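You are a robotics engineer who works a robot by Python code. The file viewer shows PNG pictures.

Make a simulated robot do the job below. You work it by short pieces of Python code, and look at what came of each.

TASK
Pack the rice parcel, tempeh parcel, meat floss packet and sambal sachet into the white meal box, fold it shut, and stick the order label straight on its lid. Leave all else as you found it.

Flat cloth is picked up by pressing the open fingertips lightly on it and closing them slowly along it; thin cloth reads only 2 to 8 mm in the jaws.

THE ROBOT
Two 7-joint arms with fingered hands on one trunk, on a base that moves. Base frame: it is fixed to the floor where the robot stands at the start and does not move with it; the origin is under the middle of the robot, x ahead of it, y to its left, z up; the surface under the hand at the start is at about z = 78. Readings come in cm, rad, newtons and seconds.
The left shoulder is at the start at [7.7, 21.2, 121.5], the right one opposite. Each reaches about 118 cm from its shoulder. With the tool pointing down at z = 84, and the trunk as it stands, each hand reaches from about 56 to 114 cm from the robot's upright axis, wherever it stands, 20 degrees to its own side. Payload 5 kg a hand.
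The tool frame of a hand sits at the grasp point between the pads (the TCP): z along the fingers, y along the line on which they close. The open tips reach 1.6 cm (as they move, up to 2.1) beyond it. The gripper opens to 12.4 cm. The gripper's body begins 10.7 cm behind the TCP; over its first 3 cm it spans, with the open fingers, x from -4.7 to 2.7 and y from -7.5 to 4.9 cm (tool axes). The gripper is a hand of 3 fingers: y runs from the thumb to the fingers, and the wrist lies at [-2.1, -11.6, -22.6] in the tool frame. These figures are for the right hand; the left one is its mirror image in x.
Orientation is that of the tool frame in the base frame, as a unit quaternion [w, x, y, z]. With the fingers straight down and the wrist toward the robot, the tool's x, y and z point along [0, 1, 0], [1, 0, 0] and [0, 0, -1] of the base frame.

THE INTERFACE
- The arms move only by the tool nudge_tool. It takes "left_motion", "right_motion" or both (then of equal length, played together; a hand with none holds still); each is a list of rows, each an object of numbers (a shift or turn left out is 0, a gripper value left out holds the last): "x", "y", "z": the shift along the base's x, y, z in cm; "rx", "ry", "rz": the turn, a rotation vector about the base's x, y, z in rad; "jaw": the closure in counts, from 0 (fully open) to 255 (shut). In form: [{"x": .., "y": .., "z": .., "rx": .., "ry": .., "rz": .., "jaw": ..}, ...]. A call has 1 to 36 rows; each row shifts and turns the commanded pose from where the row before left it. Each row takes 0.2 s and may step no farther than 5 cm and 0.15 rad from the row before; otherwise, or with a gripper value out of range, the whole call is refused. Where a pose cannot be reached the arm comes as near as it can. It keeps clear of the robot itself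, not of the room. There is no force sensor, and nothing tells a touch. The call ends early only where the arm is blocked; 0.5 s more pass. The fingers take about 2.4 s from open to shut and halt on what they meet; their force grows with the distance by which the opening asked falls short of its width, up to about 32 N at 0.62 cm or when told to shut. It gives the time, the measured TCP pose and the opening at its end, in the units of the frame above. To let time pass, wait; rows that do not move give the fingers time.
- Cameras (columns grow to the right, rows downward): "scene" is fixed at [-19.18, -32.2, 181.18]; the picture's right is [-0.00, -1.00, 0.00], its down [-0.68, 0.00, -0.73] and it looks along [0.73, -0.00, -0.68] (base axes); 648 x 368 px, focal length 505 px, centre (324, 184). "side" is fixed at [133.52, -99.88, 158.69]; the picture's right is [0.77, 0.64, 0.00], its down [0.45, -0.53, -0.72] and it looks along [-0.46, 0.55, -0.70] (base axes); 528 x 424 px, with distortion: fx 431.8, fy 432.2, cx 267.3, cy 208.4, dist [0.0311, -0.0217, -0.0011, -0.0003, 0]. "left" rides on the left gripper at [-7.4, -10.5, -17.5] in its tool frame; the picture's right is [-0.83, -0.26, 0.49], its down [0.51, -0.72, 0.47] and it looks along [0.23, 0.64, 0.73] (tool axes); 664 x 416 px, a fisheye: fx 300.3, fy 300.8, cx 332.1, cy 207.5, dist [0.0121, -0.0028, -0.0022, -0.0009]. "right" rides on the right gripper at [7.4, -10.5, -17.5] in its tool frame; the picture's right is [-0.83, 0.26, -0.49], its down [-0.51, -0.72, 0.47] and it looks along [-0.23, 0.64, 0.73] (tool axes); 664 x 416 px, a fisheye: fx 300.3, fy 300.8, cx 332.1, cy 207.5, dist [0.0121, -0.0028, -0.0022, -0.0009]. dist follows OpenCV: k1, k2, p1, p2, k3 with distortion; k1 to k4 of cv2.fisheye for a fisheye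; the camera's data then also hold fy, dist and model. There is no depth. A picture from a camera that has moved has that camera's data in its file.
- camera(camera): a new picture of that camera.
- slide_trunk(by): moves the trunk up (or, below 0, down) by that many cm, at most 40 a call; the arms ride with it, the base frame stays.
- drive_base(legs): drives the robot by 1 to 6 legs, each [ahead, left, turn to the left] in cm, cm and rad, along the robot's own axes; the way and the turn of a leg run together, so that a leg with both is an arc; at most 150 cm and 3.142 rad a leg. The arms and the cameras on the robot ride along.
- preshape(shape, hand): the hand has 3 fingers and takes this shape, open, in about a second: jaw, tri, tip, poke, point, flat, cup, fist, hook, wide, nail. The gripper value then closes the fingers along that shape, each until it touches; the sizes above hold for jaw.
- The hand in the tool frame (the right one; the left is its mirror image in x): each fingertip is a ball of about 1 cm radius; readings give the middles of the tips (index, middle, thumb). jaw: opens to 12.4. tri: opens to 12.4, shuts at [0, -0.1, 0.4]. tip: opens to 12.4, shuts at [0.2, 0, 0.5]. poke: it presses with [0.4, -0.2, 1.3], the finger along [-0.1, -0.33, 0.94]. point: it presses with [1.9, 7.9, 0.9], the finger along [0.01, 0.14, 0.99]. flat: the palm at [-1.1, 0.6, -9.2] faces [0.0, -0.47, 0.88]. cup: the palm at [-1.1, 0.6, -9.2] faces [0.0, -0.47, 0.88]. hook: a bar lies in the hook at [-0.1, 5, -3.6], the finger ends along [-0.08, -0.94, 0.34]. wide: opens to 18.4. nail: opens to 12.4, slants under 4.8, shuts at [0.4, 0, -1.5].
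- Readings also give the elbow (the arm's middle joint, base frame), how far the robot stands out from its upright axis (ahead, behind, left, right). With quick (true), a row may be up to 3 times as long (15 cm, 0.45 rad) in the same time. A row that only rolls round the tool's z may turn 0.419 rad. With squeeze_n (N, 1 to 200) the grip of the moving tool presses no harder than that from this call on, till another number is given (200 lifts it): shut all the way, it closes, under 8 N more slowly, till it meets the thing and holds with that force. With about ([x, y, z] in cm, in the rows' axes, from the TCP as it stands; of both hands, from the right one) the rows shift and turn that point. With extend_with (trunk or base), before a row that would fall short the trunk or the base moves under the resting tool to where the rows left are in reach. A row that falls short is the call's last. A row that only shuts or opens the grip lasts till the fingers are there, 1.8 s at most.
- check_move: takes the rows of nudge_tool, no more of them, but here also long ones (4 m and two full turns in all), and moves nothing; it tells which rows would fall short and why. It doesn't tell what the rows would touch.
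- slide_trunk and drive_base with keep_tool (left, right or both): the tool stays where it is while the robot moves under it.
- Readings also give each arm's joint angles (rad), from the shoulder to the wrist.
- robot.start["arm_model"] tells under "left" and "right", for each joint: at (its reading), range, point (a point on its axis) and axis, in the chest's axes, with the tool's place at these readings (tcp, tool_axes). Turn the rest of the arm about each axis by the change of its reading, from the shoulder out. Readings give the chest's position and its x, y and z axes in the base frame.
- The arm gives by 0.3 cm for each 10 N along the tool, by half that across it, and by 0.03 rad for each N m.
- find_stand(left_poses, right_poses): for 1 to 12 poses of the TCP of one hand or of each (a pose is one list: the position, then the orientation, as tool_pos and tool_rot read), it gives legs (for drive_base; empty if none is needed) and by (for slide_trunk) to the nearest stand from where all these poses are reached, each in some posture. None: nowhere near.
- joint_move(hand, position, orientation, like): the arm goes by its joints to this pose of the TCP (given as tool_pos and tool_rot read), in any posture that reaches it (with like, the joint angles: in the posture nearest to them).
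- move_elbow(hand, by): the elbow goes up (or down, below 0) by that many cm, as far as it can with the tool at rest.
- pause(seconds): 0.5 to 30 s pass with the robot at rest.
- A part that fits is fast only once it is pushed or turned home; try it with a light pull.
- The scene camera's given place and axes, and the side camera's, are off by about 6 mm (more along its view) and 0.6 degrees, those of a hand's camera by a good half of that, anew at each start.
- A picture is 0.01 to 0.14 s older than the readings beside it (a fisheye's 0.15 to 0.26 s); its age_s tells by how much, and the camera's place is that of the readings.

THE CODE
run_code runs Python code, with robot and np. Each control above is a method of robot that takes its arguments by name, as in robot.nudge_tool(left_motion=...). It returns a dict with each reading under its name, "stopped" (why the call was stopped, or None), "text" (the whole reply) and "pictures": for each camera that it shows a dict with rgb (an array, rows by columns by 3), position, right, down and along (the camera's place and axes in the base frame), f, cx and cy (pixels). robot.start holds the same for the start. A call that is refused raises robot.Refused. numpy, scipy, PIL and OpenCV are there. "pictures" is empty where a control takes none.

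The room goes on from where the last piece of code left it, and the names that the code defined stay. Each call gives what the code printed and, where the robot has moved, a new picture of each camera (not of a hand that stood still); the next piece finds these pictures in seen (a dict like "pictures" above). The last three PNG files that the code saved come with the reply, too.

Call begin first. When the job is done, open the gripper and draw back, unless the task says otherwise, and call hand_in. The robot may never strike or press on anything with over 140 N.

Request:
begin()

```text
The code runs in /workdir/runs/start0.
clock: 0.0
left_tool_pos: [50.74, 1.66, 94.11]
left_tool_rot: [0.002, 0.707, 0.707, 0.002]
left_finger_gap: 12.4
left_shape: jaw
left_fingertips: [[-0.92, 7.11, 0.42], [1.63, 7.18, 0.48], [0.0, -7.16, 0.22]]
left_joint angles: [0.627, -0.41, -0.387, 2.492, -0.599, -2.011, -0.12]
left_elbow: [16.28, 1.07, 79.13]
right_tool_pos: [58.09, -52.6, 104.67]
right_tool_rot: [0.0, 0.708, 0.706, 0.0]
right_finger_gap: 12.34
right_shape: jaw
right_fingertips: [[0.89, 7.09, 0.44], [-1.61, 7.19, 0.48], [0.04, -7.21, 0.24]]
right_joint angles: [0.185, 1.319, 0.63, 2.114, 1.262, -1.351, 0.394]
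right_elbow: [7.49, -68.15, 111.21]
trunk travel left (down, up): [-41.0, 15.3]
robot x, y, heading: [0.01, -0.14, -0.001]
stands out: [67.6, 26.7, 29.8, 76.5]
chest position: [5.86, -0.16, 122.39]
chest axes: [[0.8746, 0.0, -0.4849], [0.0, 1.0, 0.0], [0.4849, 0.0, 0.8746]]
at 0 s; pictures: scene, right, left, side
```

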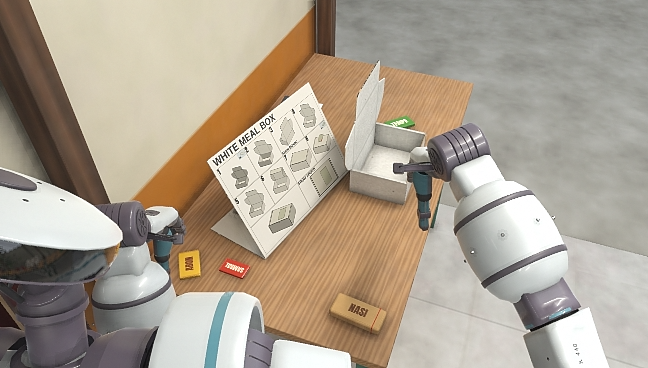

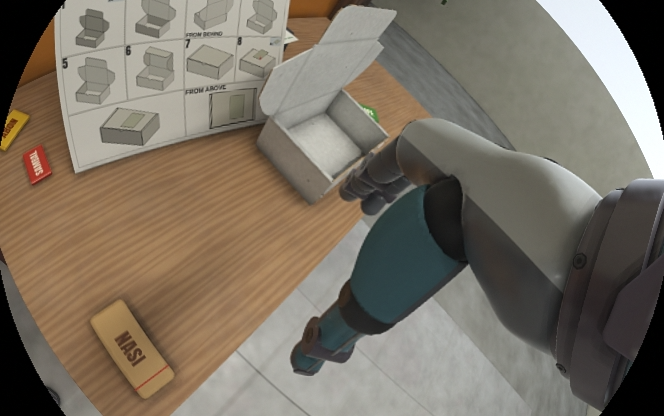

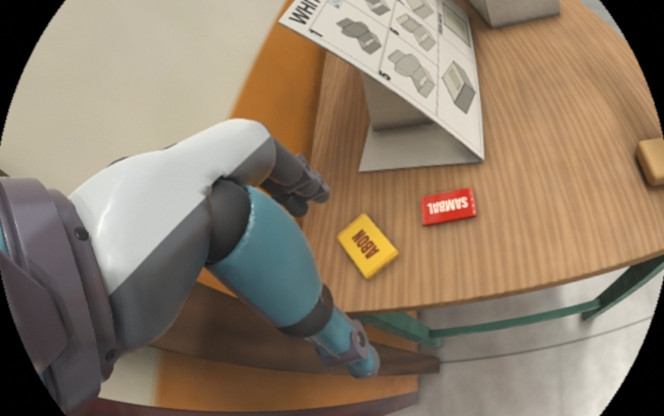

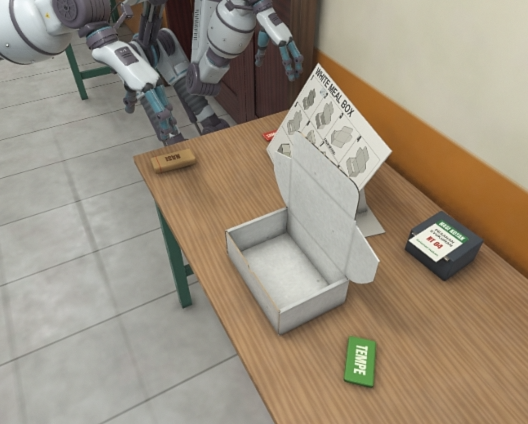

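```python
from PIL import Image
import cv2, json
P=robot.start['pictures']
for k,v in P.items():
    print(k,{a:(b if a!='rgb' else b.shape) for a,b in v.items()})
print({k:v for k,v in robot.start.items() if k not in('pictures','text')})
def crop(img,box,s,name):
    im=Image.fromarray(img).crop(box)
    im=im.resize((int(im.width*s),int(im.height*s)),Image.BICUBIC)
    im.save(name)
crop(P['scene']['rgb'],(190,50,450,270),4.5,'a.png')
crop(P['right']['rgb'],(40,0,400,220),3.5,'b.png')
crop(P['side']['rgb'],(200,50,500,400),3.5,'c.png')
```

```text
scene {'position': array([-19.18, -32.2 , 181.18]), 'right': array([-0.0012, -1.    ,  0.    ]), 'down': array([-0.6829,  0.0008, -0.7305]), 'along': array([ 0.7305, -0.0009, -0.6829]), 'f': 505.4, 'cx': 324.0, 'cy': 184.0, 'age_s': 0.132, 'rgb': (368, 648, 3)}
right {'position': array([ 47.56, -45.51, 122.24]), 'right': array([ 0.2625, -0.8294,  0.4931]), 'down': array([-0.7209, -0.5082, -0.4712]), 'along': array([ 0.6414, -0.2318, -0.7314]), 'f': 300.3, 'cx': 332.1, 'cy': 207.5, 'fy': 300.8, 'dist': array([ 0.0121, -0.0028, -0.0022, -0.0009]), 'model': 'fisheye', 'age_s': 0.174, 'rgb': (416, 664, 3)}
left {'position': array([ 40.33,  -5.93, 111.61]), 'right': array([-0.259 , -0.8297, -0.4944]), 'down': array([-0.7197,  0.5071, -0.4741]), 'along': array([ 0.6442,  0.233 , -0.7286]), 'f': 300.3, 'cx': 332.1, 'cy': 207.5, 'fy': 300.8, 'dist': array([ 0.0121, -0.0028, -0.0022, -0.0009]), 'model': 'fisheye', 'age_s': 0.184, 'rgb': (416, 664, 3)}
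side {'position': array([133.52, -99.88, 158.69]), 'right': array([0.765, 0.644, 0.   ]), 'down': array([ 0.4491, -0.5335, -0.7167]), 'along': array([-0.4615,  0.5483, -0.6974]), 'f': 431.8, 'cx': 267.3, 'cy': 208.4, 'fy': 432.2, 'dist': array([ 0.0311, -0.0217, -0.0011, -0.0003,  0.    ]), 'model': 'radial', 'age_s': 0.141, 'rgb': (424, 528, 3)}
{'stopped': None, 'clock': 0.0, 'left_tool_pos': [50.74, 1.66, 94.11], 'left_tool_rot': [0.002, 0.707, 0.707, 0.002], 'left_finger_gap': 12.4, 'left_shape': 'jaw', 'left_fingertips': [[-0.92, 7.11, 0.42], [1.63, 7.18, 0.48], [0.0, -7.16, 0.22]], 'left_joint angles': [0.627, -0.41, -0.387, 2.492, -0.599, -2.011, -0.12], 'left_elbow': [16.28, 1.07, 79.13], 'right_tool_pos': [58.09, -52.6, 104.67], 'right_tool_rot': [0.0, 0.708, 0.706, 0.0], 'right_finger_gap': 12.34, 'right_shape': 'jaw', 'right_fingertips': [[0.89, 7.09, 0.44], [-1.61, 7.19, 0.48], [0.04, -7.21, 0.24]], 'right_joint angles': [0.185, 1.319, 0.63, 2.114, 1.262, -1.351, 0.394], 'right_elbow': [7.49, -68.15, 111.21], 'trunk travel left (down, up)': [-41.0, 15.3], 'robot x, y, heading': [0.01, -0.14, -0.001], 'stands out': [67.6, 26.7, 29.8, 76.5], 'chest position': [5.86, -0.16, 122.39], 'chest axes': [[0.8746, 0.0, -0.4849], [0.0, 1.0, 0.0], [0.4849, 0.0, 0.8746]], 'arm_model': {'left': {'at': [0.62622, -0.40998, -0.38676, 2.49285, -0.59865, -2.0101, -0.1206], 'range': [[-1.15192, 2.96706], [-0.40143, 2.56563], [-2.56563, 2.56563], [0.03491, 2.51327], [-2.86234, 2.86234], [-2.00713, 2.00713], [-3.00197, 3.00197]], 'point': [[2.0, 12.79, 0.0], [2.0, 21.17, 0.0], [9.71, 15.45, -10.66], [30.09, 0.86, -33.16], [32.76, 0.54, -18.83], [31.91, 3.81, 11.01], [36.94, 3.81, 8.8]], 'axis': [[0.0, -1.0, 0.0], [0.8102, 0.0, 0.5861], [-0.5375, 0.3986, 0.7431], [-0.5219, -0.8494,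 0.0781], [0.0282, -0.1087, -0.9937], [0.0492, -0.9927, 0.11], [-0.9156, -0.0009, 0.402]], 'slides': [False, False, False, False, False, False, False], 'tcp': [53.04, 1.69, -2.99], 'tool_axes': [[-0.0009, 1.0, 0.0001], [0.8721, 0.0007, 0.4893], [0.4893, 0.0006, -0.8721]]}, 'right': {'at': [0.18518, 1.31912, 0.63041, 2.11359, 1.26117, -1.35054, 0.39375], 'range': [[-1.15192, 2.96706], [-0.40143, 2.56563], [-2.56563, 2.56563], [0.03491, 2.51327], [-2.86234, 2.86234], [-2.00713, 2.00713], [-3.00197, 3.00197]], 'point': [[2.0, -12.8, 0.0], [2.0, -21.17, 0.0], [2.66, -35.07, -3.51], [6.67, -68.03, -9.16], [16.09, -65.99, 1.78], [33.09, -54.75, 23.83], [38.11, -54.75, 21.59]], 'axis': [[0.0, -1.0, 0.0], [-0.9829, 0.0, -0.1841], [0.0459, -0.9685, -0.2448], [-0.7235, -0.2012, 0.6604], [0.5661, 0.3745, 0.7343], [0.1559, -0.9234, 0.3507], [0.9136, -0.0002, -0.4066]], 'slides': [False, False, False, False, False, False, False], 'tcp': [54.15, -52.62, 9.72], 'tool_axes': [[0.0002, 1.0, -0.0001], [0.8746, -0.0001, 0.4849], [0.4849, -0.0002, -0.8746]]}}}
at 0 s; pictures: a.png, b.png, c.png
```

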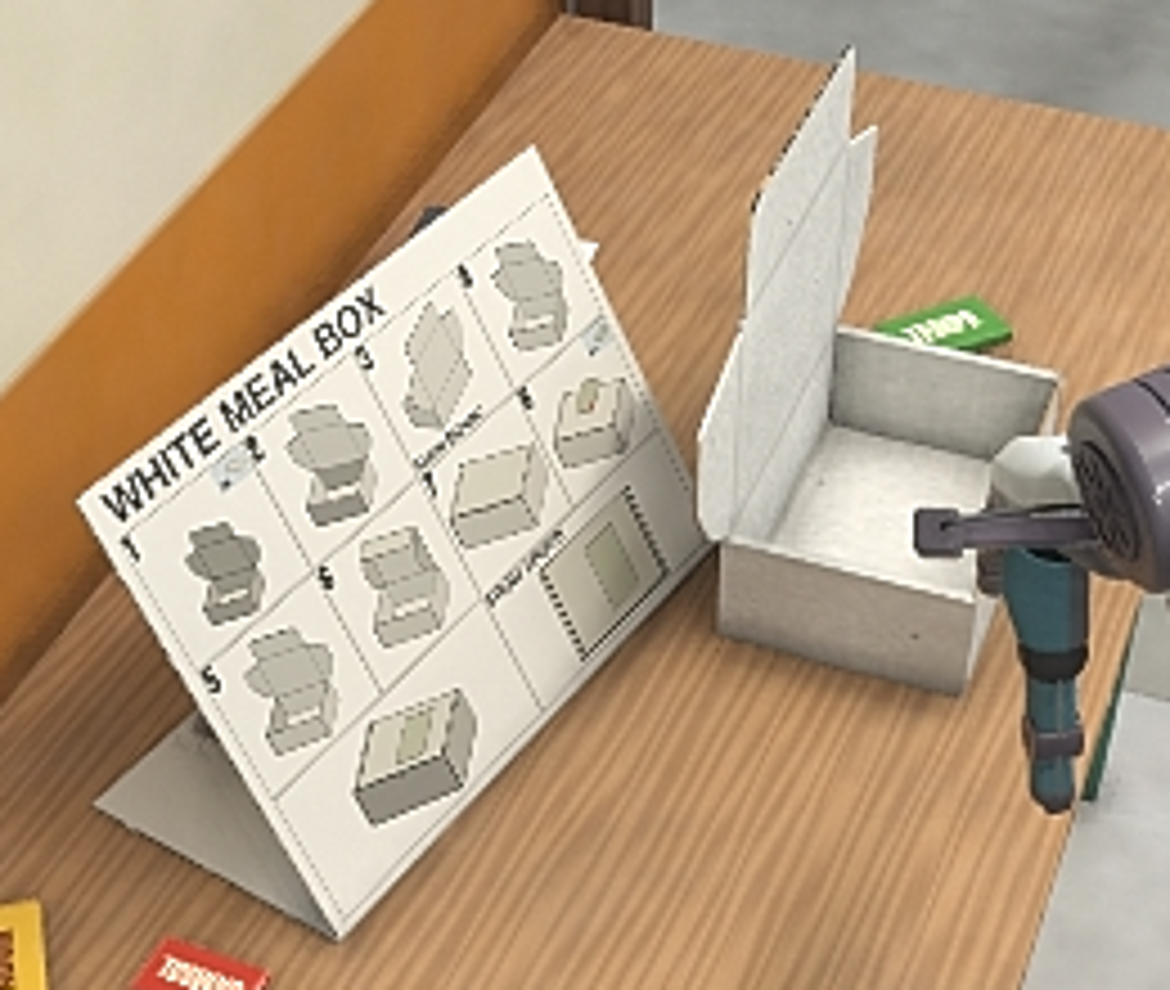

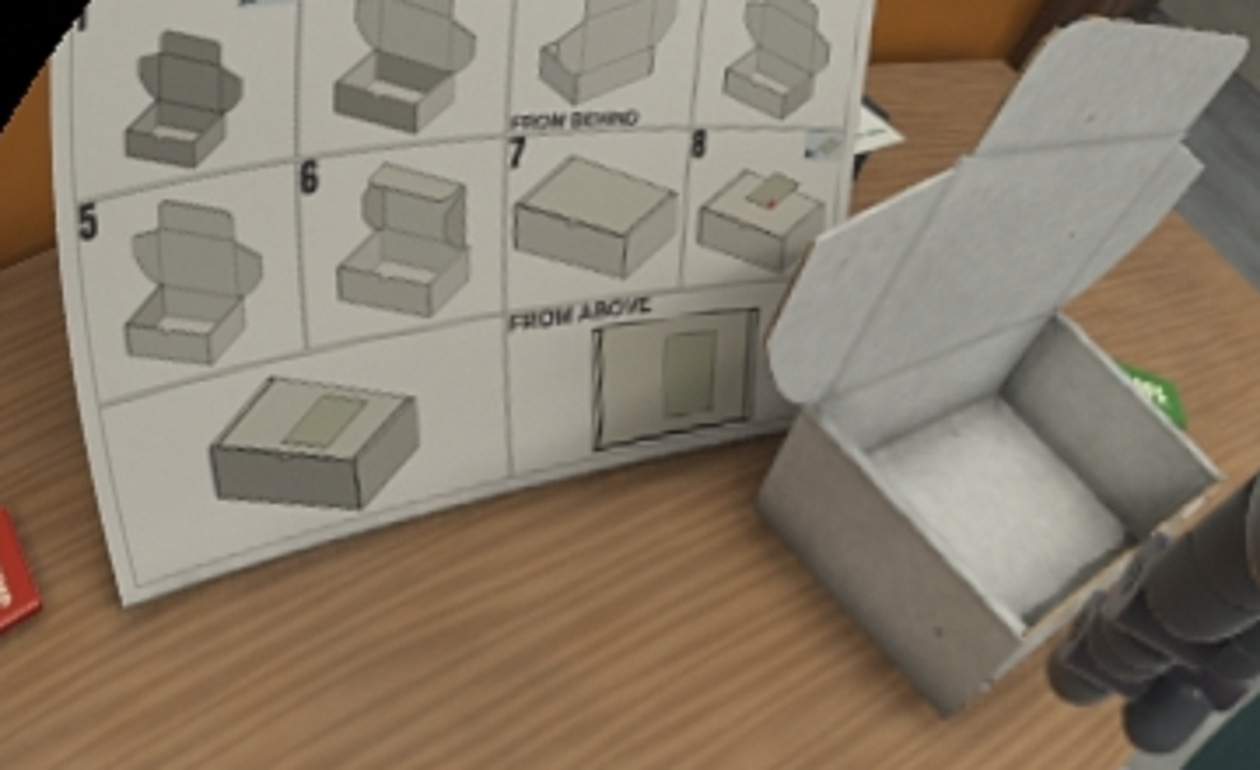

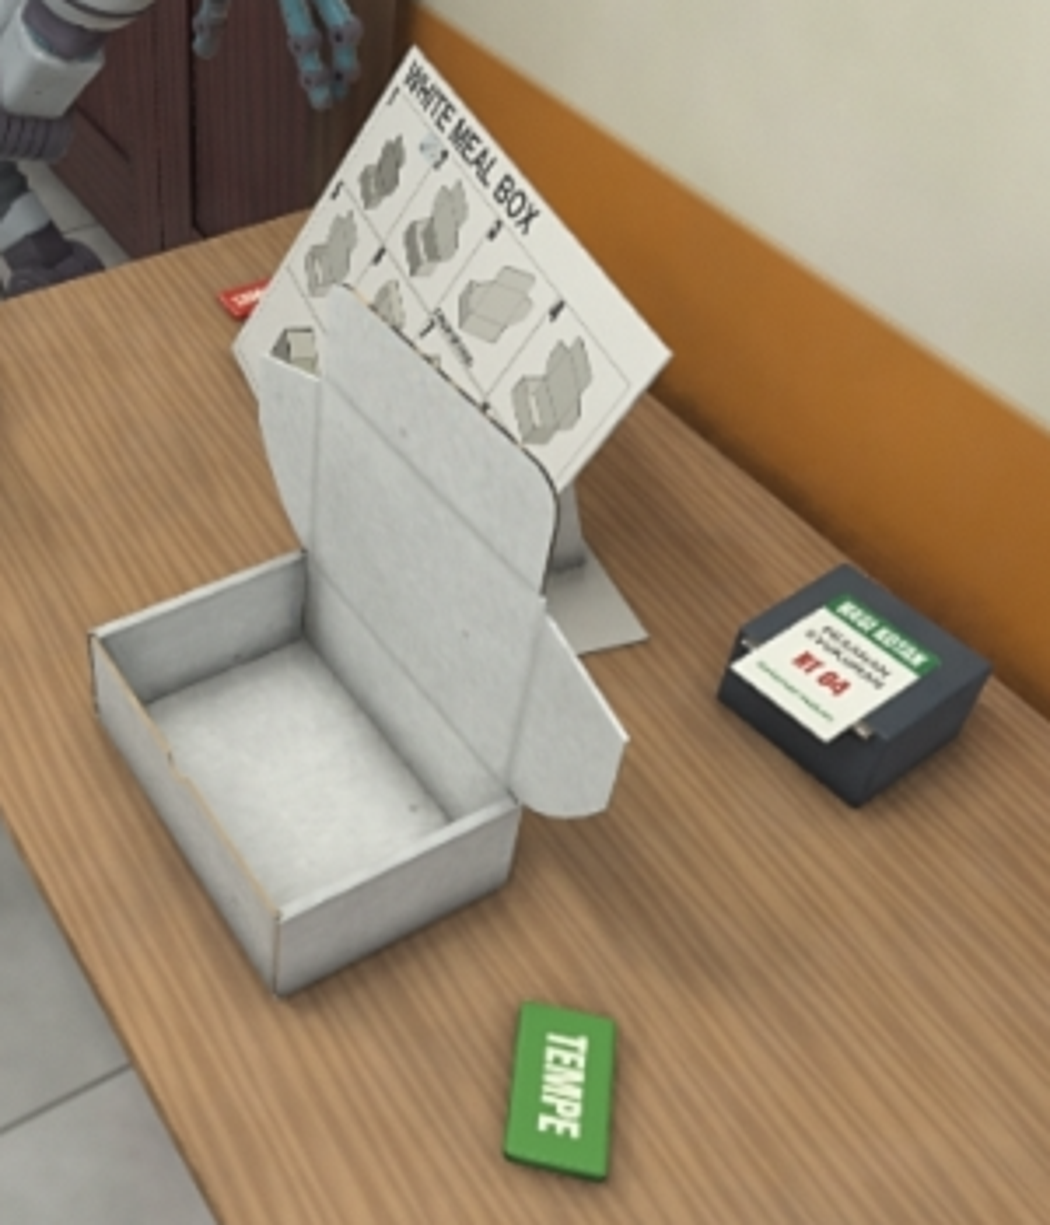

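```python
from scipy.spatial.transform import Rotation as Rot
def ray(c,u,v):
    f=c['f'];fy=c.get('fy',f)
    m=c.get('model')
    K=np.array([[f,0,c['cx']],[0,fy,c['cy']],[0,0,1.]])
    pt=np.array([[[u,v]]],float)
    if m=='fisheye':
        x=(u-c['cx'])/f;y=(v-c['cy'])/fy;rd=np.hypot(x,y);k=c['dist'];th=rd
        for i in range(20):
            th=rd/(1+k[0]*th**2+k[1]*th**4+k[2]*th**6+k[3]*th**8)
        d=np.array([np.sin(th)*x/max(rd,1e-9),np.sin(th)*y/max(rd,1e-9),np.cos(th)])
    elif m=='radial':
        x,y=cv2.undistortPoints(pt,K,np.array(c['dist'],float))[0,0];d=np.array([x,y,1])
    else:
        d=np.array([(u-c['cx'])/f,(v-c['cy'])/fy,1])
    d=d[0]*np.array(c['right'])+d[1]*np.array(c['down'])+d[2]*np.array(c['along'])
    return np.array(c['position'],float),d/np.linalg.norm(d)
def onz(c,u,v,z):
    o,d=ray(c,u,v);return o+d*(z-o[2])/d[2]
def proj(c,p):
    p=np.atleast_2d(np.array(p,float))-c['position']
    X=np.stack([p@c['right'],p@c['down'],p@c['along']],1)
    f=c['f'];fy=c.get('fy',f);m=c.get('model')
    if m=='fisheye':
        r=np.hypot(X[:,0],X[:,1]);th=np.arctan2(r,X[:,2]);k=c['dist']
        rd=th*(1+k[0]*th**2+k[1]*th**4+k[2]*th**6+k[3]*th**8)
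        x=X[:,0]/np.maximum(r,1e-9)*rd;y=X[:,1]/np.maximum(r,1e-9)*rd
    else:
        x=X[:,0]/X[:,2];y=X[:,1]/X[:,2]
        if m=='radial':
            k=c['dist'];r2=x*x+y*y;s=1+k[0]*r2+k[1]*r2*r2+k[4]*r2**3
            x,y=x*s+2*k[2]*x*y+k[3]*(r2+2*x*x),y*s+k[2]*(r2+2*y*y)+2*k[3]*x*y
    return np.stack([x*f+c['cx'],y*fy+c['cy']],1)
def tri(*obs):
    A=np.zeros((3,3));b=np.zeros(3);R=[]
    for c,u,v in obs:
        o,d=ray(c,u,v);M=np.eye(3)-np.outer(d,d);A+=M;b+=M@o;R.append((o,M))
    p=np.linalg.solve(A,b)
    return p.round(2),[round(float(np.linalg.norm(M@(p-o))),2) for o,M in R]
np.set_printoptions(precision=2,suppress=True,linewidth=160)
S0,R0,L0,D0=P['scene'],P['right'],P['left'],P['side']
sa=lambda x,y:(S0,190+x/4.5-.5,50+y/4.5-.5)
sb=lambda x,y:(R0,40+x/3.5-.5,y/3.5-.5)
sc=lambda x,y:(D0,200+x/3.5-.5,50+y/3.5-.5)
print('near front top',tri(sa(977,600),sb(1022,637),sc(92,635)))
print('near back top',tri(sa(722,542),sb(808,405),sc(303,551)))
print('far front top',tri(sa(1062,375),sb(1222,478),sc(280,915)))
print('far back top',tri(sa(838,326),sb(1060,312),sc(517,797)))
print('near front bot',tri(sa(963,693),sb(945,716),sc(97,715)))
print('near back bot',tri(sa(720,635),sb(758,503)))
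print('far front bot',onz(*sc(278,995),78),'far back bot',onz(*sc(510,875),78))
print('far flap tip',tri(sa(876,128),sb(1203,167),sc(628,738)))
print('near flap tip',tri(sb(818,238),sc(262,355),sa(700,432)))
print('lid far corner',tri(sb(1183,143),sc(543,597)))
print('lid near corner',tri(sb(970,157),sc(322,375),sa(745,322)))
print('card corners', tri(sa(338,938),sb(126,604),sc(233,350)), tri(sa(77,502),sc(414,47)),tri(sa(535,147),sc(672,353)))
for n,o in dict(nasi=(S0,357,311),abon=(S0,189,264),sambal=(S0,235,268),tempe=(D0,361,361),lab=(D0,440,240)).items(): print(n,onz(*o,79.5))
print('table',[onz(S0,*p,78) for p in [(472,83),(385,368),(316,54),(150,300)]],[onz(D0,*p,78) for p in [(135,156),(276,424),(528,305),(290,110)]])
```

```text
near front top (array([ 83.25, -55.01,  86.53]), [0.52, 0.44, 0.16])
near back top (array([ 88.91, -39.81,  86.55]), [0.7, 0.72, 0.04])
far front top (array([105.75, -63.54,  86.78]), [0.62, 0.52, 0.19])
far back top (array([111.38, -48.68,  86.93]), [0.71, 0.55, 0.32])
near front bot (array([ 83.15, -54.97,  78.43]), [0.46, 0.46, 0.04])
near back bot (array([ 90.73, -39.81,  76.66]), [0.71, 0.71])
far front bot [105.81 -63.23  78.  ] far back bot [111.72 -47.37  78.  ]
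far flap tip (array([117.38, -50.85,  99.3 ]), [0.77, 0.59, 0.32])
near flap tip (array([ 83.37, -37.8 ,  99.37]), [0.32, 0.04, 0.31])
lid far corner (array([110.53, -48.41, 102.78]), [0.24, 0.24])
lid near corner (array([ 90.08, -40.54, 102.58]), [0.51, 0.16, 0.57])
card corners (array([ 63.42, -16.99,  78.36]), [0.38, 0.45, 0.15]) (array([ 71.29,  -4.64, 104.2 ]), [0.18, 0.18]) (array([106.13, -27.64, 104.21]), [0.4, 0.4])
nasi [ 46.4  -39.94  79.5 ]
abon [60.11  1.71 79.5 ]
sambal [ 58.85 -10.03  79.5 ]
tempe [122.01 -58.2   79.5 ]
lab [120.43 -18.98  79.5 ]
table [array([147.36, -88.68,  78.  ]), array([ 33.2 , -45.39,  78.  ]), array([169.71, -29.13,  78.  ]), array([50.47,  9.48, 78.  ])] [array([ 34.56, -44.92,  78.  ]), array([116.43, -77.17,  78.  ]), array([142.61, -23.06,  78.  ]), array([54.53,  6.27, 78.  ])]
at 0 s; pictures: none, as the robot has not moved
```

```python
ST=dict(robot.start)
def q2R(q): return Rot.from_quat([q[1],q[2],q[3],q[0]]).as_matrix()
def R2q(R):
    q=Rot.from_matrix(R).as_quat();return [float(q[3]),float(q[0]),float(q[1]),float(q[2])]
def upd(r):
    for k,v in r.items():
        if k not in('pictures','text'): ST[k]=v
    if r.get('stopped'): print('STOPPED:',r['stopped'])
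    return r
def pose(h): return np.array(ST[h+'_tool_pos'],float),q2R(ST[h+'_tool_rot'])
CMD={h:pose(h) for h in('left','right')}
def sync(h=None):
    for k in ([h] if h else ['left','right']): CMD[k]=pose(k)
def rv(v): return Rot.from_rotvec(np.array(v,float)).as_matrix()
def Rz(deg): return rv([0,0,np.radians(deg)])
RD=np.array([[0,1,0],[1,0,0],[0,0,-1.]])
def mkrows(p0,R0_,wps,step=3.,rstep=.12):
    rows=[];p,R=np.array(p0,float),R0_
    for w in wps:
        p1=np.array(w[0],float) if w[0] is not None else p
        R1=w[1] if len(w)>1 and w[1] is not None else R
        d=p1-p;r=Rot.from_matrix(R1@R.T).as_rotvec()
        n=max(1,int(np.ceil(np.linalg.norm(d)/step-1e-6)),int(np.ceil(np.linalg.norm(r)/rstep-1e-6)))
        for i in range(n):
            row=dict(x=d[0]/n,y=d[1]/n,z=d[2]/n,rx=r[0]/n,ry=r[1]/n,rz=r[2]/n)
            row={k:float(v) for k,v in row.items()}
            if len(w)>2 and w[2] is not None: row['jaw']=int(w[2])
            rows.append(row)
        p,R=p1,R1
    return rows,p,R
def status(h):
    p,R=pose(h);e=Rot.from_matrix(R@CMD[h][1].T).as_rotvec()
    print(h,'pos',p,'err',p-CMD[h][0],'rerr',np.round(e,3).tolist(),'gap',ST[h+'_finger_gap'],'t',ST['clock'])
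def path(h,wps,step=3.,rstep=.12,quiet=False,**kw):
    rows,p,R=mkrows(*CMD[h],wps,step,rstep)
    for i in range(0,len(rows),36):
        r=upd(robot.nudge_tool(**{h+'_motion':rows[i:i+36]},**kw))
        if r.get('stopped'):
            print(r['text'][:600]);sync(h);status(h);return False
    CMD[h]=(p,R)
    if not quiet: status(h)
    return True
def go(h,p=None,R=None,jaw=None,**kw): return path(h,[(p,R,jaw)],**kw)
def chk(h,wps):
    rows,p,R=mkrows(*CMD[h],wps,1000,3.)
    r=robot.check_move(**{h+'_motion':rows});print(r['text']);return r
def jaw(h,v,**kw):
    r=upd(robot.nudge_tool(**{h+'_motion':[dict(jaw=int(v))]},**kw));print(h,'gap',ST[h+'_finger_gap'],ST[h+'_fingertips']);return r
def cam(n):
    r=robot.camera(camera=n);upd(r);return r['pictures'][n]
print('bench leg',onz(D0,85,98,0),onz(D0,183,305,0))
# pose for looking at the card with right camera
Rl=Rz(50)@RD
print(Rl@np.array([-0.23,0.64,0.73]))
pc=np.array([84.5,-22.5,91.3])-30*(Rl@np.array([-0.23,0.64,0.73]))
print(pc,pc-Rl@np.array([7.4,-10.5,-17.5]))
```

```text
bench leg [-142.13   27.35    0.  ] [ 39.06 -43.64   0.  ]
[ 0.59  0.34 -0.73]
[ 66.87 -32.77 113.2 ] [ 79.29 -29.49  95.7 ]
at 0 s; pictures: none, as the robot has not moved
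```

```python
Rt=Rz(-60)@rv([0,-0.3,0])@RD
chk('right',[([45,-62,112],Rt)])
chk('left',[([50,15,112],RD)])
```

```text
every row is in reach
right fingertips at the last pose, as now bent (base frame): [[49.2, -67.5, 113.8], [47.1, -68.9, 113.7], [41.5, -56.1, 109.7]]
left hand would fall short: row 1 (row 1: joint 2, 4, 6 at its end (1 is at the shoulder); short by 22.1 cm and 0.0 rad; the last pose is in reach with the trunk moved by -10.0 cm; with extend_with the robot looks for a place from which the rows are in reach)
left fingertips at the last pose, as now bent (base frame): [[57.2, 14.1, 111.6], [57.3, 16.6, 111.5], [42.9, 15.0, 111.8]]
at 0 s; pictures: scene, side
```

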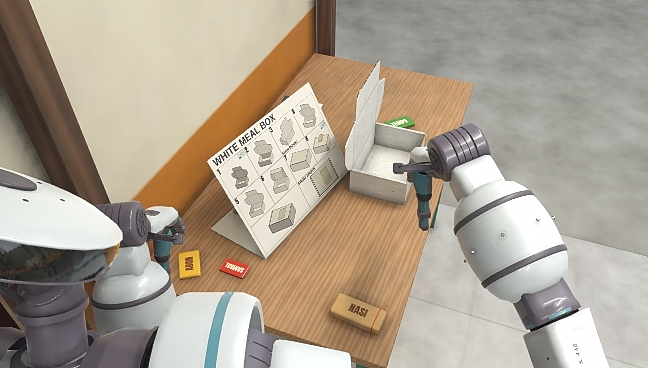

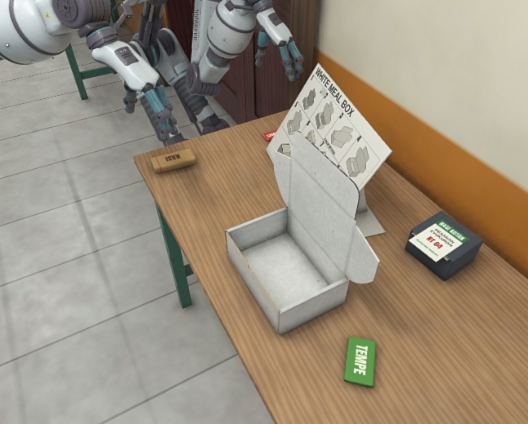

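```python
go('right',[45,-62,112],Rt)
print(ST['right_joint angles'],ST['right_elbow'],ST['chest position'])
```

```text
right pos [ 44.98 -61.98 112.11] err [-0.02  0.02  0.11] rerr [-0.001, -0.003, 0.002] gap 12.41 t 2.5
[0.115, 1.138, 0.92, 2.44, 0.59, -1.983, 1.094] [3.03, -65.67, 104.22] [6.05, -0.08, 122.44]
at 2 s; pictures: scene, right, side
```

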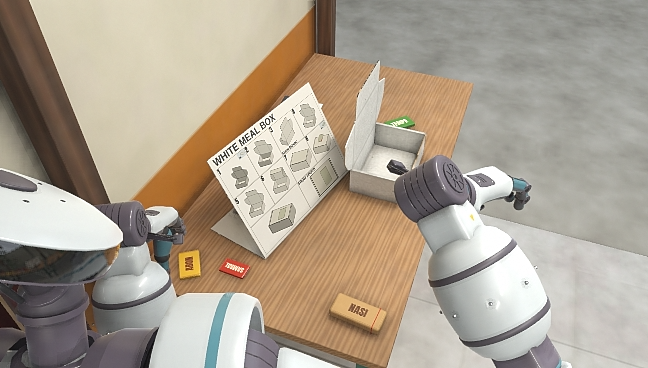

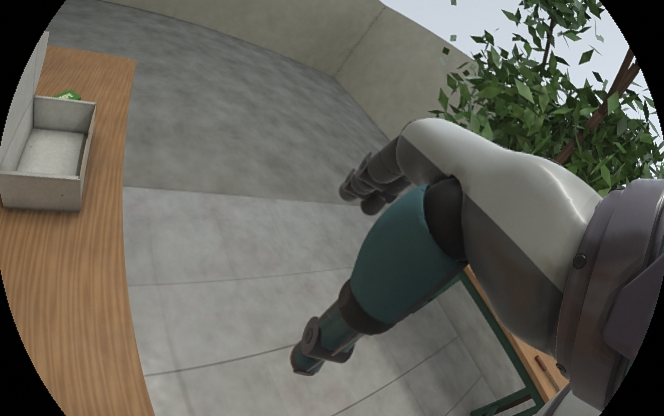

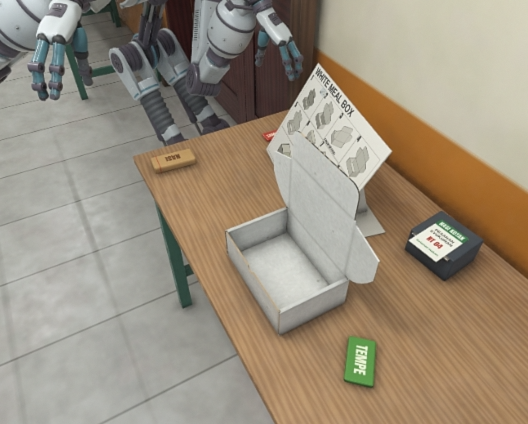

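```python
c=seen['right']
for p in [(467,266),(500,310),(550,400)]: print(onz(c,*p,76))
print(onz(c,475,410,15))
chk('right',[([45,-70,108],Rz(-100)@rv([0,-0.1,0])@RD)])
```

```text
[  10.1  -179.63   76.  ]
[ -16.05 -173.55   76.  ]
[ -61.97 -150.25   76.  ]
[ -76.53 -185.39   15.  ]
right hand would fall short: row 1 (row 1: joint 1, 6 at its end (1 is at the shoulder); short by 0.5 cm and 0.052 rad; another posture of the arm reaches the last pose; with extend_with the robot looks for a place from which the rows are in reach)
right fingertips at the last pose, as now bent (base frame): [[44.6, -77.2, 108.3], [42.1, -76.9, 108.3], [46.1, -63.0, 107.1]]
at 2 s; pictures: scene, side
```

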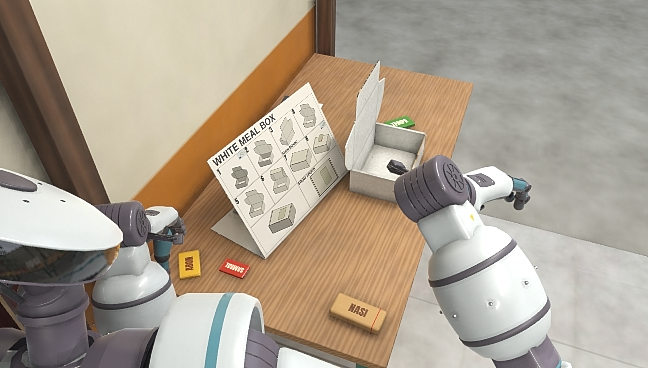

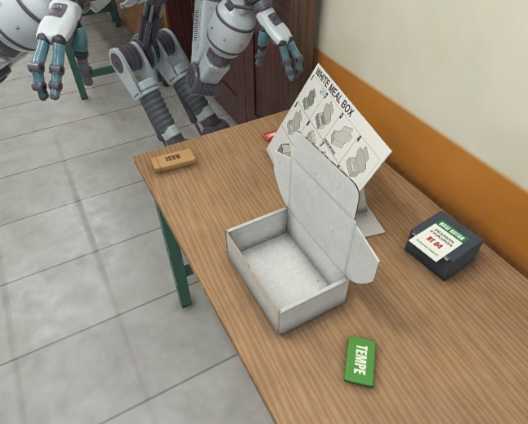

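```python
go('right',[56,-48,106],RD)
r=upd(robot.drive_base(legs=[[-15,-20,0],[-5,-45,0]]));sync()
print(r['text'])
```

```text
right pos [ 56.11 -48.01 106.  ] err [ 0.11 -0.01  0.  ] rerr [-0.007, 0.004, 0.001] gap 12.41 t 4.9
clock: 11.4
left_tool_pos: [31.73, -62.47, 94.18]
left_tool_rot: [0.002, 0.705, 0.709, 0.002]
left_finger_gap: 12.4
left_shape: jaw
left_fingertips: [[-0.92, 7.11, 0.42], [1.63, 7.18, 0.48], [0.0, -7.16, 0.22]]
left_joint angles: [0.63, -0.41, -0.387, 2.494, -0.6, -2.012, -0.122]
left_elbow: [-2.68, -63.36, 78.78]
right_tool_pos: [37.24, -112.06, 106.06]
right_tool_rot: [0.002, 0.705, 0.709, 0.0]
right_finger_gap: 12.41
right_shape: jaw
right_fingertips: [[0.89, 7.09, 0.44], [-1.61, 7.19, 0.48], [0.04, -7.21, 0.24]]
right_joint angles: [0.201, 1.328, 0.635, 2.224, 1.253, -1.398, 0.504]
right_elbow: [-11.2, -132.65, 111.61]
trunk travel left (down, up): [-40.9, 15.4]
robot x, y, heading: [-19.08, -64.61, 0.005]
stands out: [65.6, 26.8, 29.9, 76.8]
chest position: [-13.01, -64.38, 122.39]
chest axes: [[0.874, 0.0049, -0.4859], [-0.0059, 1.0, -0.0005], [0.4859, 0.0033, 0.874]]
at 11 s; pictures: scene, right, left, side
```

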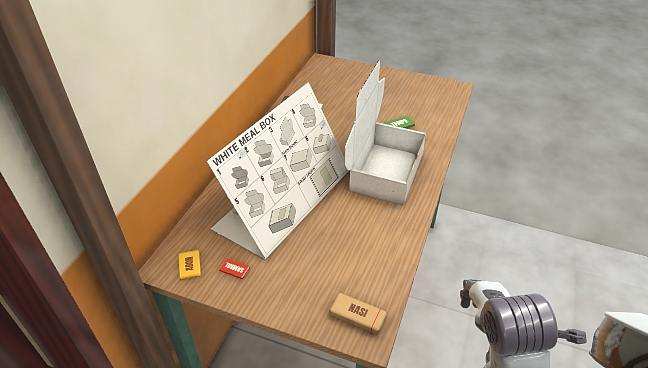

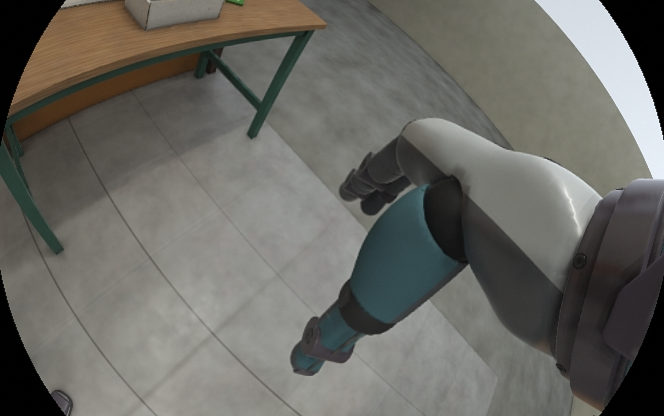

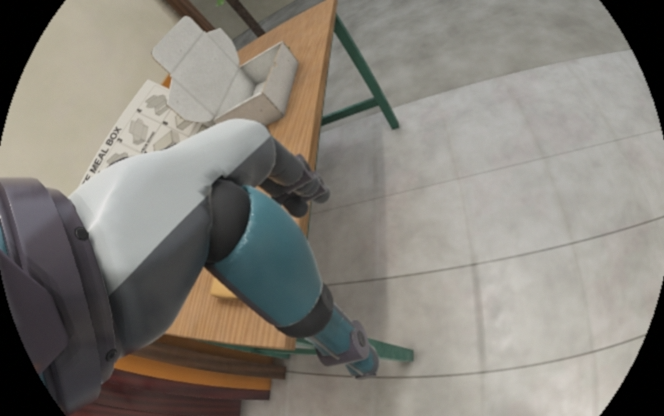

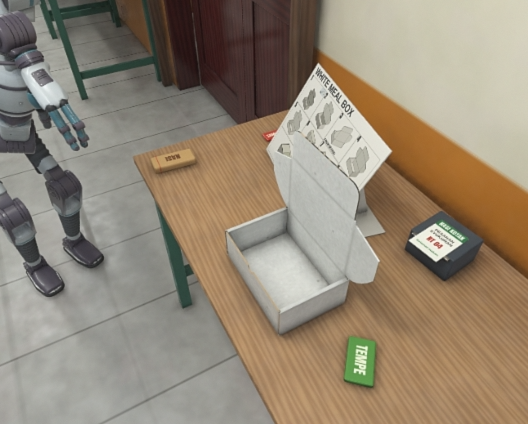

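```python
S1,D1=seen['scene'],seen['side']
r=upd(robot.drive_base(legs=[[0,-25,0]]));sync()
bx,by,bh=ST['robot x, y, heading']
r=upd(robot.joint_move(hand='left',position=[bx+58,by+40,106],orientation=R2q(RD),like=[0.2,1.2,0.6,2.1,1.2,-1.35,0.4]));sync()
print(r['text'])
```

```text
clock: 22.0
left_tool_pos: [38.94, -50.12, 106.07]
left_tool_rot: [-0.001, 0.707, 0.707, 0.001]
left_finger_gap: 12.4
left_shape: jaw
left_fingertips: [[-0.92, 7.11, 0.42], [1.63, 7.18, 0.48], [0.0, -7.16, 0.22]]
left_joint angles: [0.122, 1.614, 0.567, 2.292, 1.265, -1.206, 0.799]
left_elbow: [-7.53, -21.07, 123.42]
right_tool_pos: [37.42, -137.66, 106.06]
right_tool_rot: [0.001, 0.704, 0.711, 0.0]
right_finger_gap: 12.41
right_shape: jaw
right_fingertips: [[0.89, 7.09, 0.44], [-1.61, 7.19, 0.48], [0.04, -7.21, 0.24]]
right_joint angles: [0.208, 1.333, 0.646, 2.224, 1.264, -1.405, 0.506]
right_elbow: [-10.42, -157.99, 111.2]
trunk travel left (down, up): [-40.9, 15.4]
robot x, y, heading: [-19.04, -90.16, 0.009]
stands out: [67.8, 26.9, 77.2, 76.9]
chest position: [-12.92, -90.0, 121.86]
chest axes: [[0.8709, 0.0079, -0.4913], [-0.009, 1.0, 0.0], [0.4913, 0.0045, 0.871]]
at 22 s; pictures: scene, right, left, side
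```

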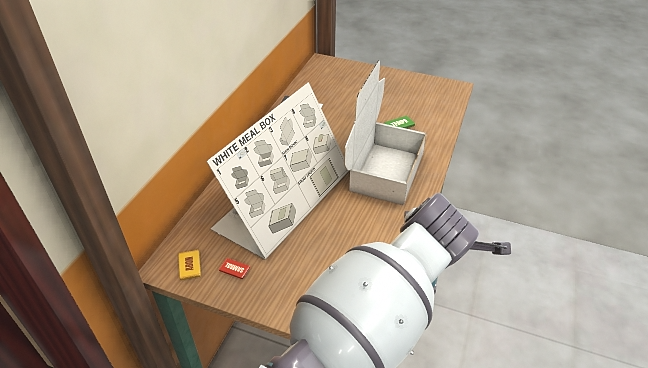

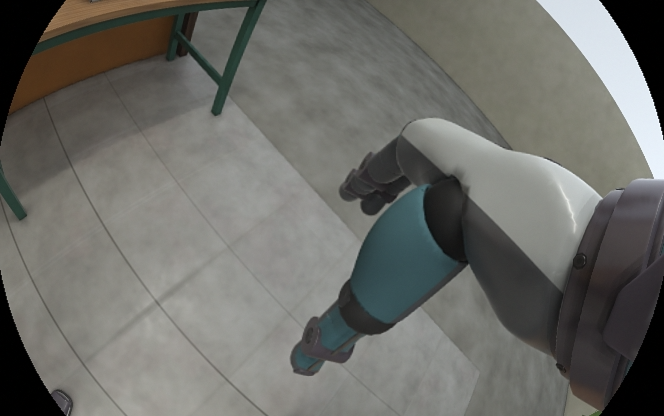

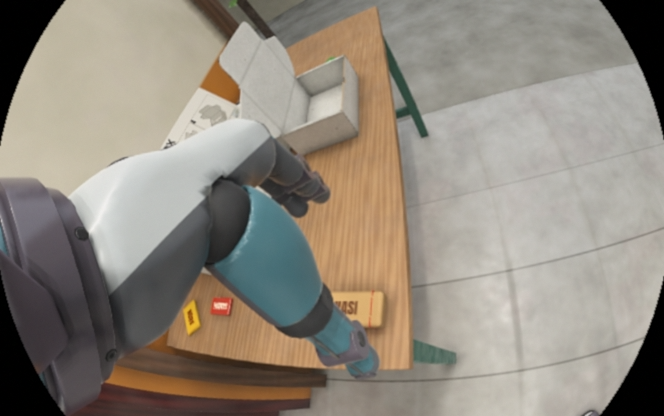

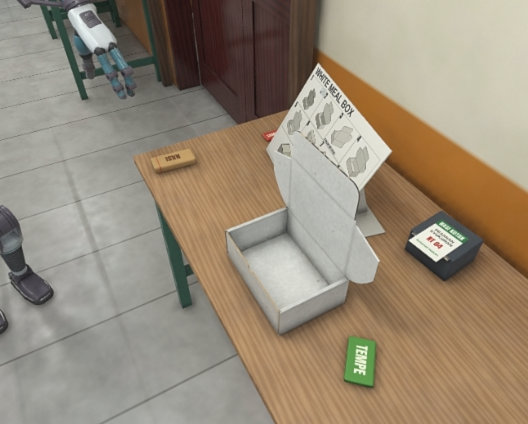

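```python
TH=np.radians(-20.7)
RT=rv([0,0,TH]);OT=np.array([34.0,-45.2,0])
def T(u,v,z): return OT+RT@np.array([u,v,z],float)
def iT(p): return RT.T@(np.array(p,float)-OT)
def drive_to(u,v,hd=90,**kw):
    bx,by,bh=ST['robot x, y, heading']
    p=T(u,v,0);d=rv([0,0,-bh])@(p-np.array([bx,by,0]));dh=TH+np.radians(hd)-bh
    if abs(dh)>0.05:
        upd(robot.drive_base(legs=[[0,0,float(dh)]],**kw));sync();return drive_to(u,v,hd,**kw)
    r=upd(robot.drive_base(legs=[[float(d[0]),float(d[1]),float(dh)]],**kw));sync()
    bx,by,bh=ST['robot x, y, heading'];print('robot at',iT([bx,by,0]),np.degrees(bh-TH))
drive_to(42,-58)
print(iT(pose('left')[0]),iT(pose('right')[0]))
```

```text
robot at [ 41.93 -57.31   0.  ] 89.79871009277727
[  3.01   1.06 106.06] [ 90.42  -1.67 106.01]
at 33 s; pictures: scene, right, left, side
```

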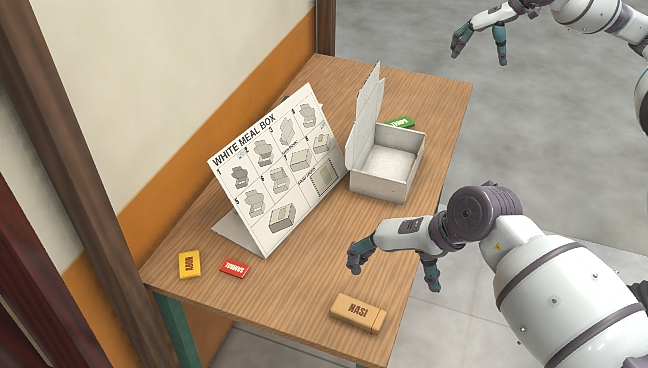

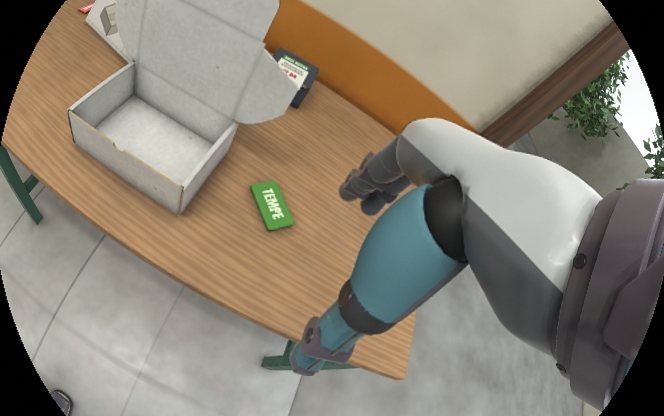

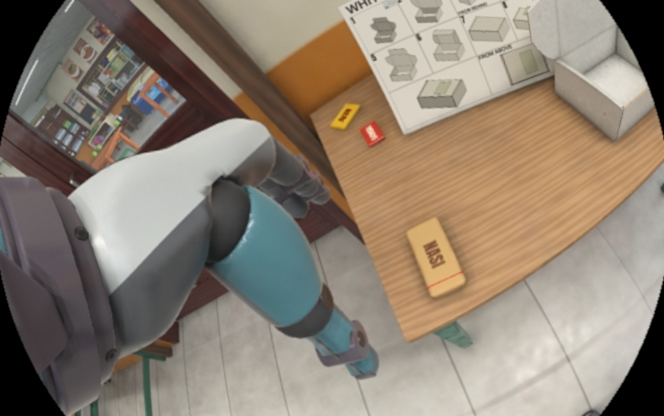

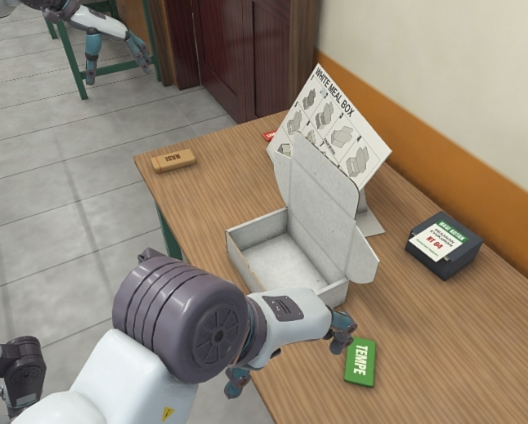

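```python
def tc(c):
    d=dict(c);d['position']=iT(c['position'])
    for k in('right','down','along'): d[k]=RT.T@np.array(c[k])
    return d
RF=np.array([[-1,0,0],[0,1,0],[0,0,-1.]])
def Rx(d): return rv([np.radians(d),0,0])
def Ry(d): return rv([0,np.radians(d),0])
def ori(yaw=0,pitch=0,roll=0): return Rz(yaw)@Rx(pitch)@Ry(roll)@RF   # pitch>0: tool z swings forward (+v); roll>0: tool z swings to -u
def tp(h):
    p,R=pose(h);return iT(p),RT.T@R
def tcmd(h):
    p,R=CMD[h];return iT(p),RT.T@R
def W(w):
    return (None if w[0] is None else T(*w[0]), None if len(w)<2 or w[1] is None else RT@w[1], w[2] if len(w)>2 else None)
def status(h):
    p,R=tp(h);pc,Rc=tcmd(h);e=Rot.from_matrix(R@Rc.T).as_rotvec()
    print(h,'pos',p,'err',p-pc,'rerr',np.round(e,3).tolist(),'gap',ST[h+'_finger_gap'],'t',ST['clock'])
def tpath(h,wps,**kw): return path(h,[W(w) for w in wps],**kw)
def tgo(h,p=None,R=None,jaw=None,**kw): return tpath(h,[(p,R,jaw)],**kw)
def tchk(h,wps):
    rows,p,R=mkrows(*CMD[h],[W(w) for w in wps],1000,3.)
    r=robot.check_move(**{h+'_motion':rows});print(h,r['text'].split('\n')[0]);return r
def tips(h):
    p,R=tp(h);return p+np.array(ST[h+'_fingertips'])@R.T
def handcam(h,p,R):
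    s=1 if h=='right' else -1
    c=tc(P[h]);p0=iT(robot.start[h+'_tool_pos']);R0_=RT.T@q2R(robot.start[h+'_tool_rot'])
    d=dict(c);d['position']=np.array(p)+R@R0_.T@(c['position']-p0)
    for k in('right','down','along'): d[k]=R@R0_.T@c[k]
    return d
S,D=tc(S1),tc(D1)
card=np.array([iT(p) for p in [(63.42,-16.99,78.36),(71.29,-4.64,104.2),(106.13,-27.64,104.21),(98.26,-40,78.36)]]);print(card)
for p,R in [((15,30,100),ori(10,25)),((18,29,99),ori(0,25)),((18,30,100),ori(-10,20))]:
    c=handcam('left',p,R);print(c['position'],proj(c,card).round().tolist(),np.array(p)+R@[0,8,1.5])
    tchk('left',[(p,R)])
```

```text
[[ 17.55  36.79  78.36]
 [ 20.55  51.12 104.2 ]
 [ 61.27  41.92 104.21]
 [ 58.27  27.58  78.36]]
[ 25.39  14.81 111.56] [[446.0, 331.0], [368.0, 108.0], [658.0, -8.0], [729.0, 238.0]] [ 13.63  37.76 102.02]
left every row is in reach
[ 25.59  12.23 110.56] [[412.0, 332.0], [319.0, 127.0], [590.0, -9.0], [686.0, 207.0]] [ 18.    36.88 101.02]
left every row is in reach
[ 22.75  13.23 112.97] [[405.0, 334.0], [291.0, 140.0], [549.0, -5.0], [647.0, 185.0]] [ 19.39  37.91 101.33]
left every row is in reach
at 33 s; pictures: scene, side
```

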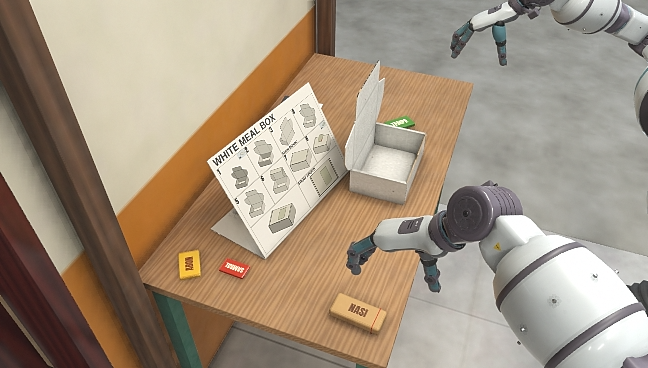

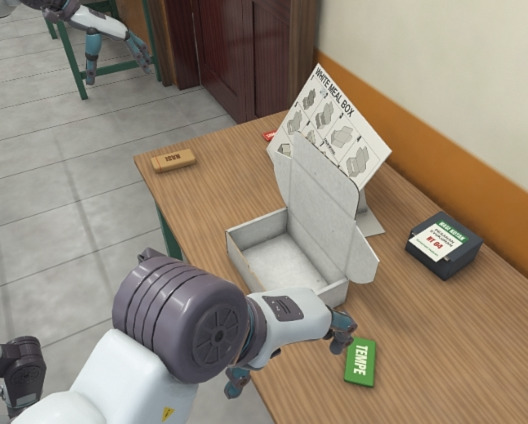

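```python
tgo('left',(24,28,103),ori(-10,24))
c=cam('left');L1=tc(c)
def rectify(c,o,ex,ey,w,h,s):
    # picture of the plane o+x*ex+y*ey, s px/cm
    xs,ys=np.meshgrid((np.arange(int(w*s))+.5)/s,(np.arange(int(h*s))+.5)/s)
    pts=np.array(o)+xs.reshape(-1,1)*np.array(ex)+ys.reshape(-1,1)*np.array(ey)
    uv=proj(c,pts).astype(np.float32)
    return cv2.remap(c['rgb'],uv[:,0].reshape(xs.shape),uv[:,1].reshape(xs.shape),cv2.INTER_CUBIC)
ex=card[2]-card[1];ex/=np.linalg.norm(ex);ey=card[0]-card[1];ey/=np.linalg.norm(ey)
Image.fromarray(rectify(L1,card[1]-ex-ey,ex,ey,44,32,30)).save('a.png')
```

```text
left pos [ 23.94  27.8  102.83] err [-0.06 -0.2  -0.17] rerr [-0.002, 0.003, 0.003] gap 12.4 t 35.6
at 36 s; pictures: scene, left, side, a.png
```

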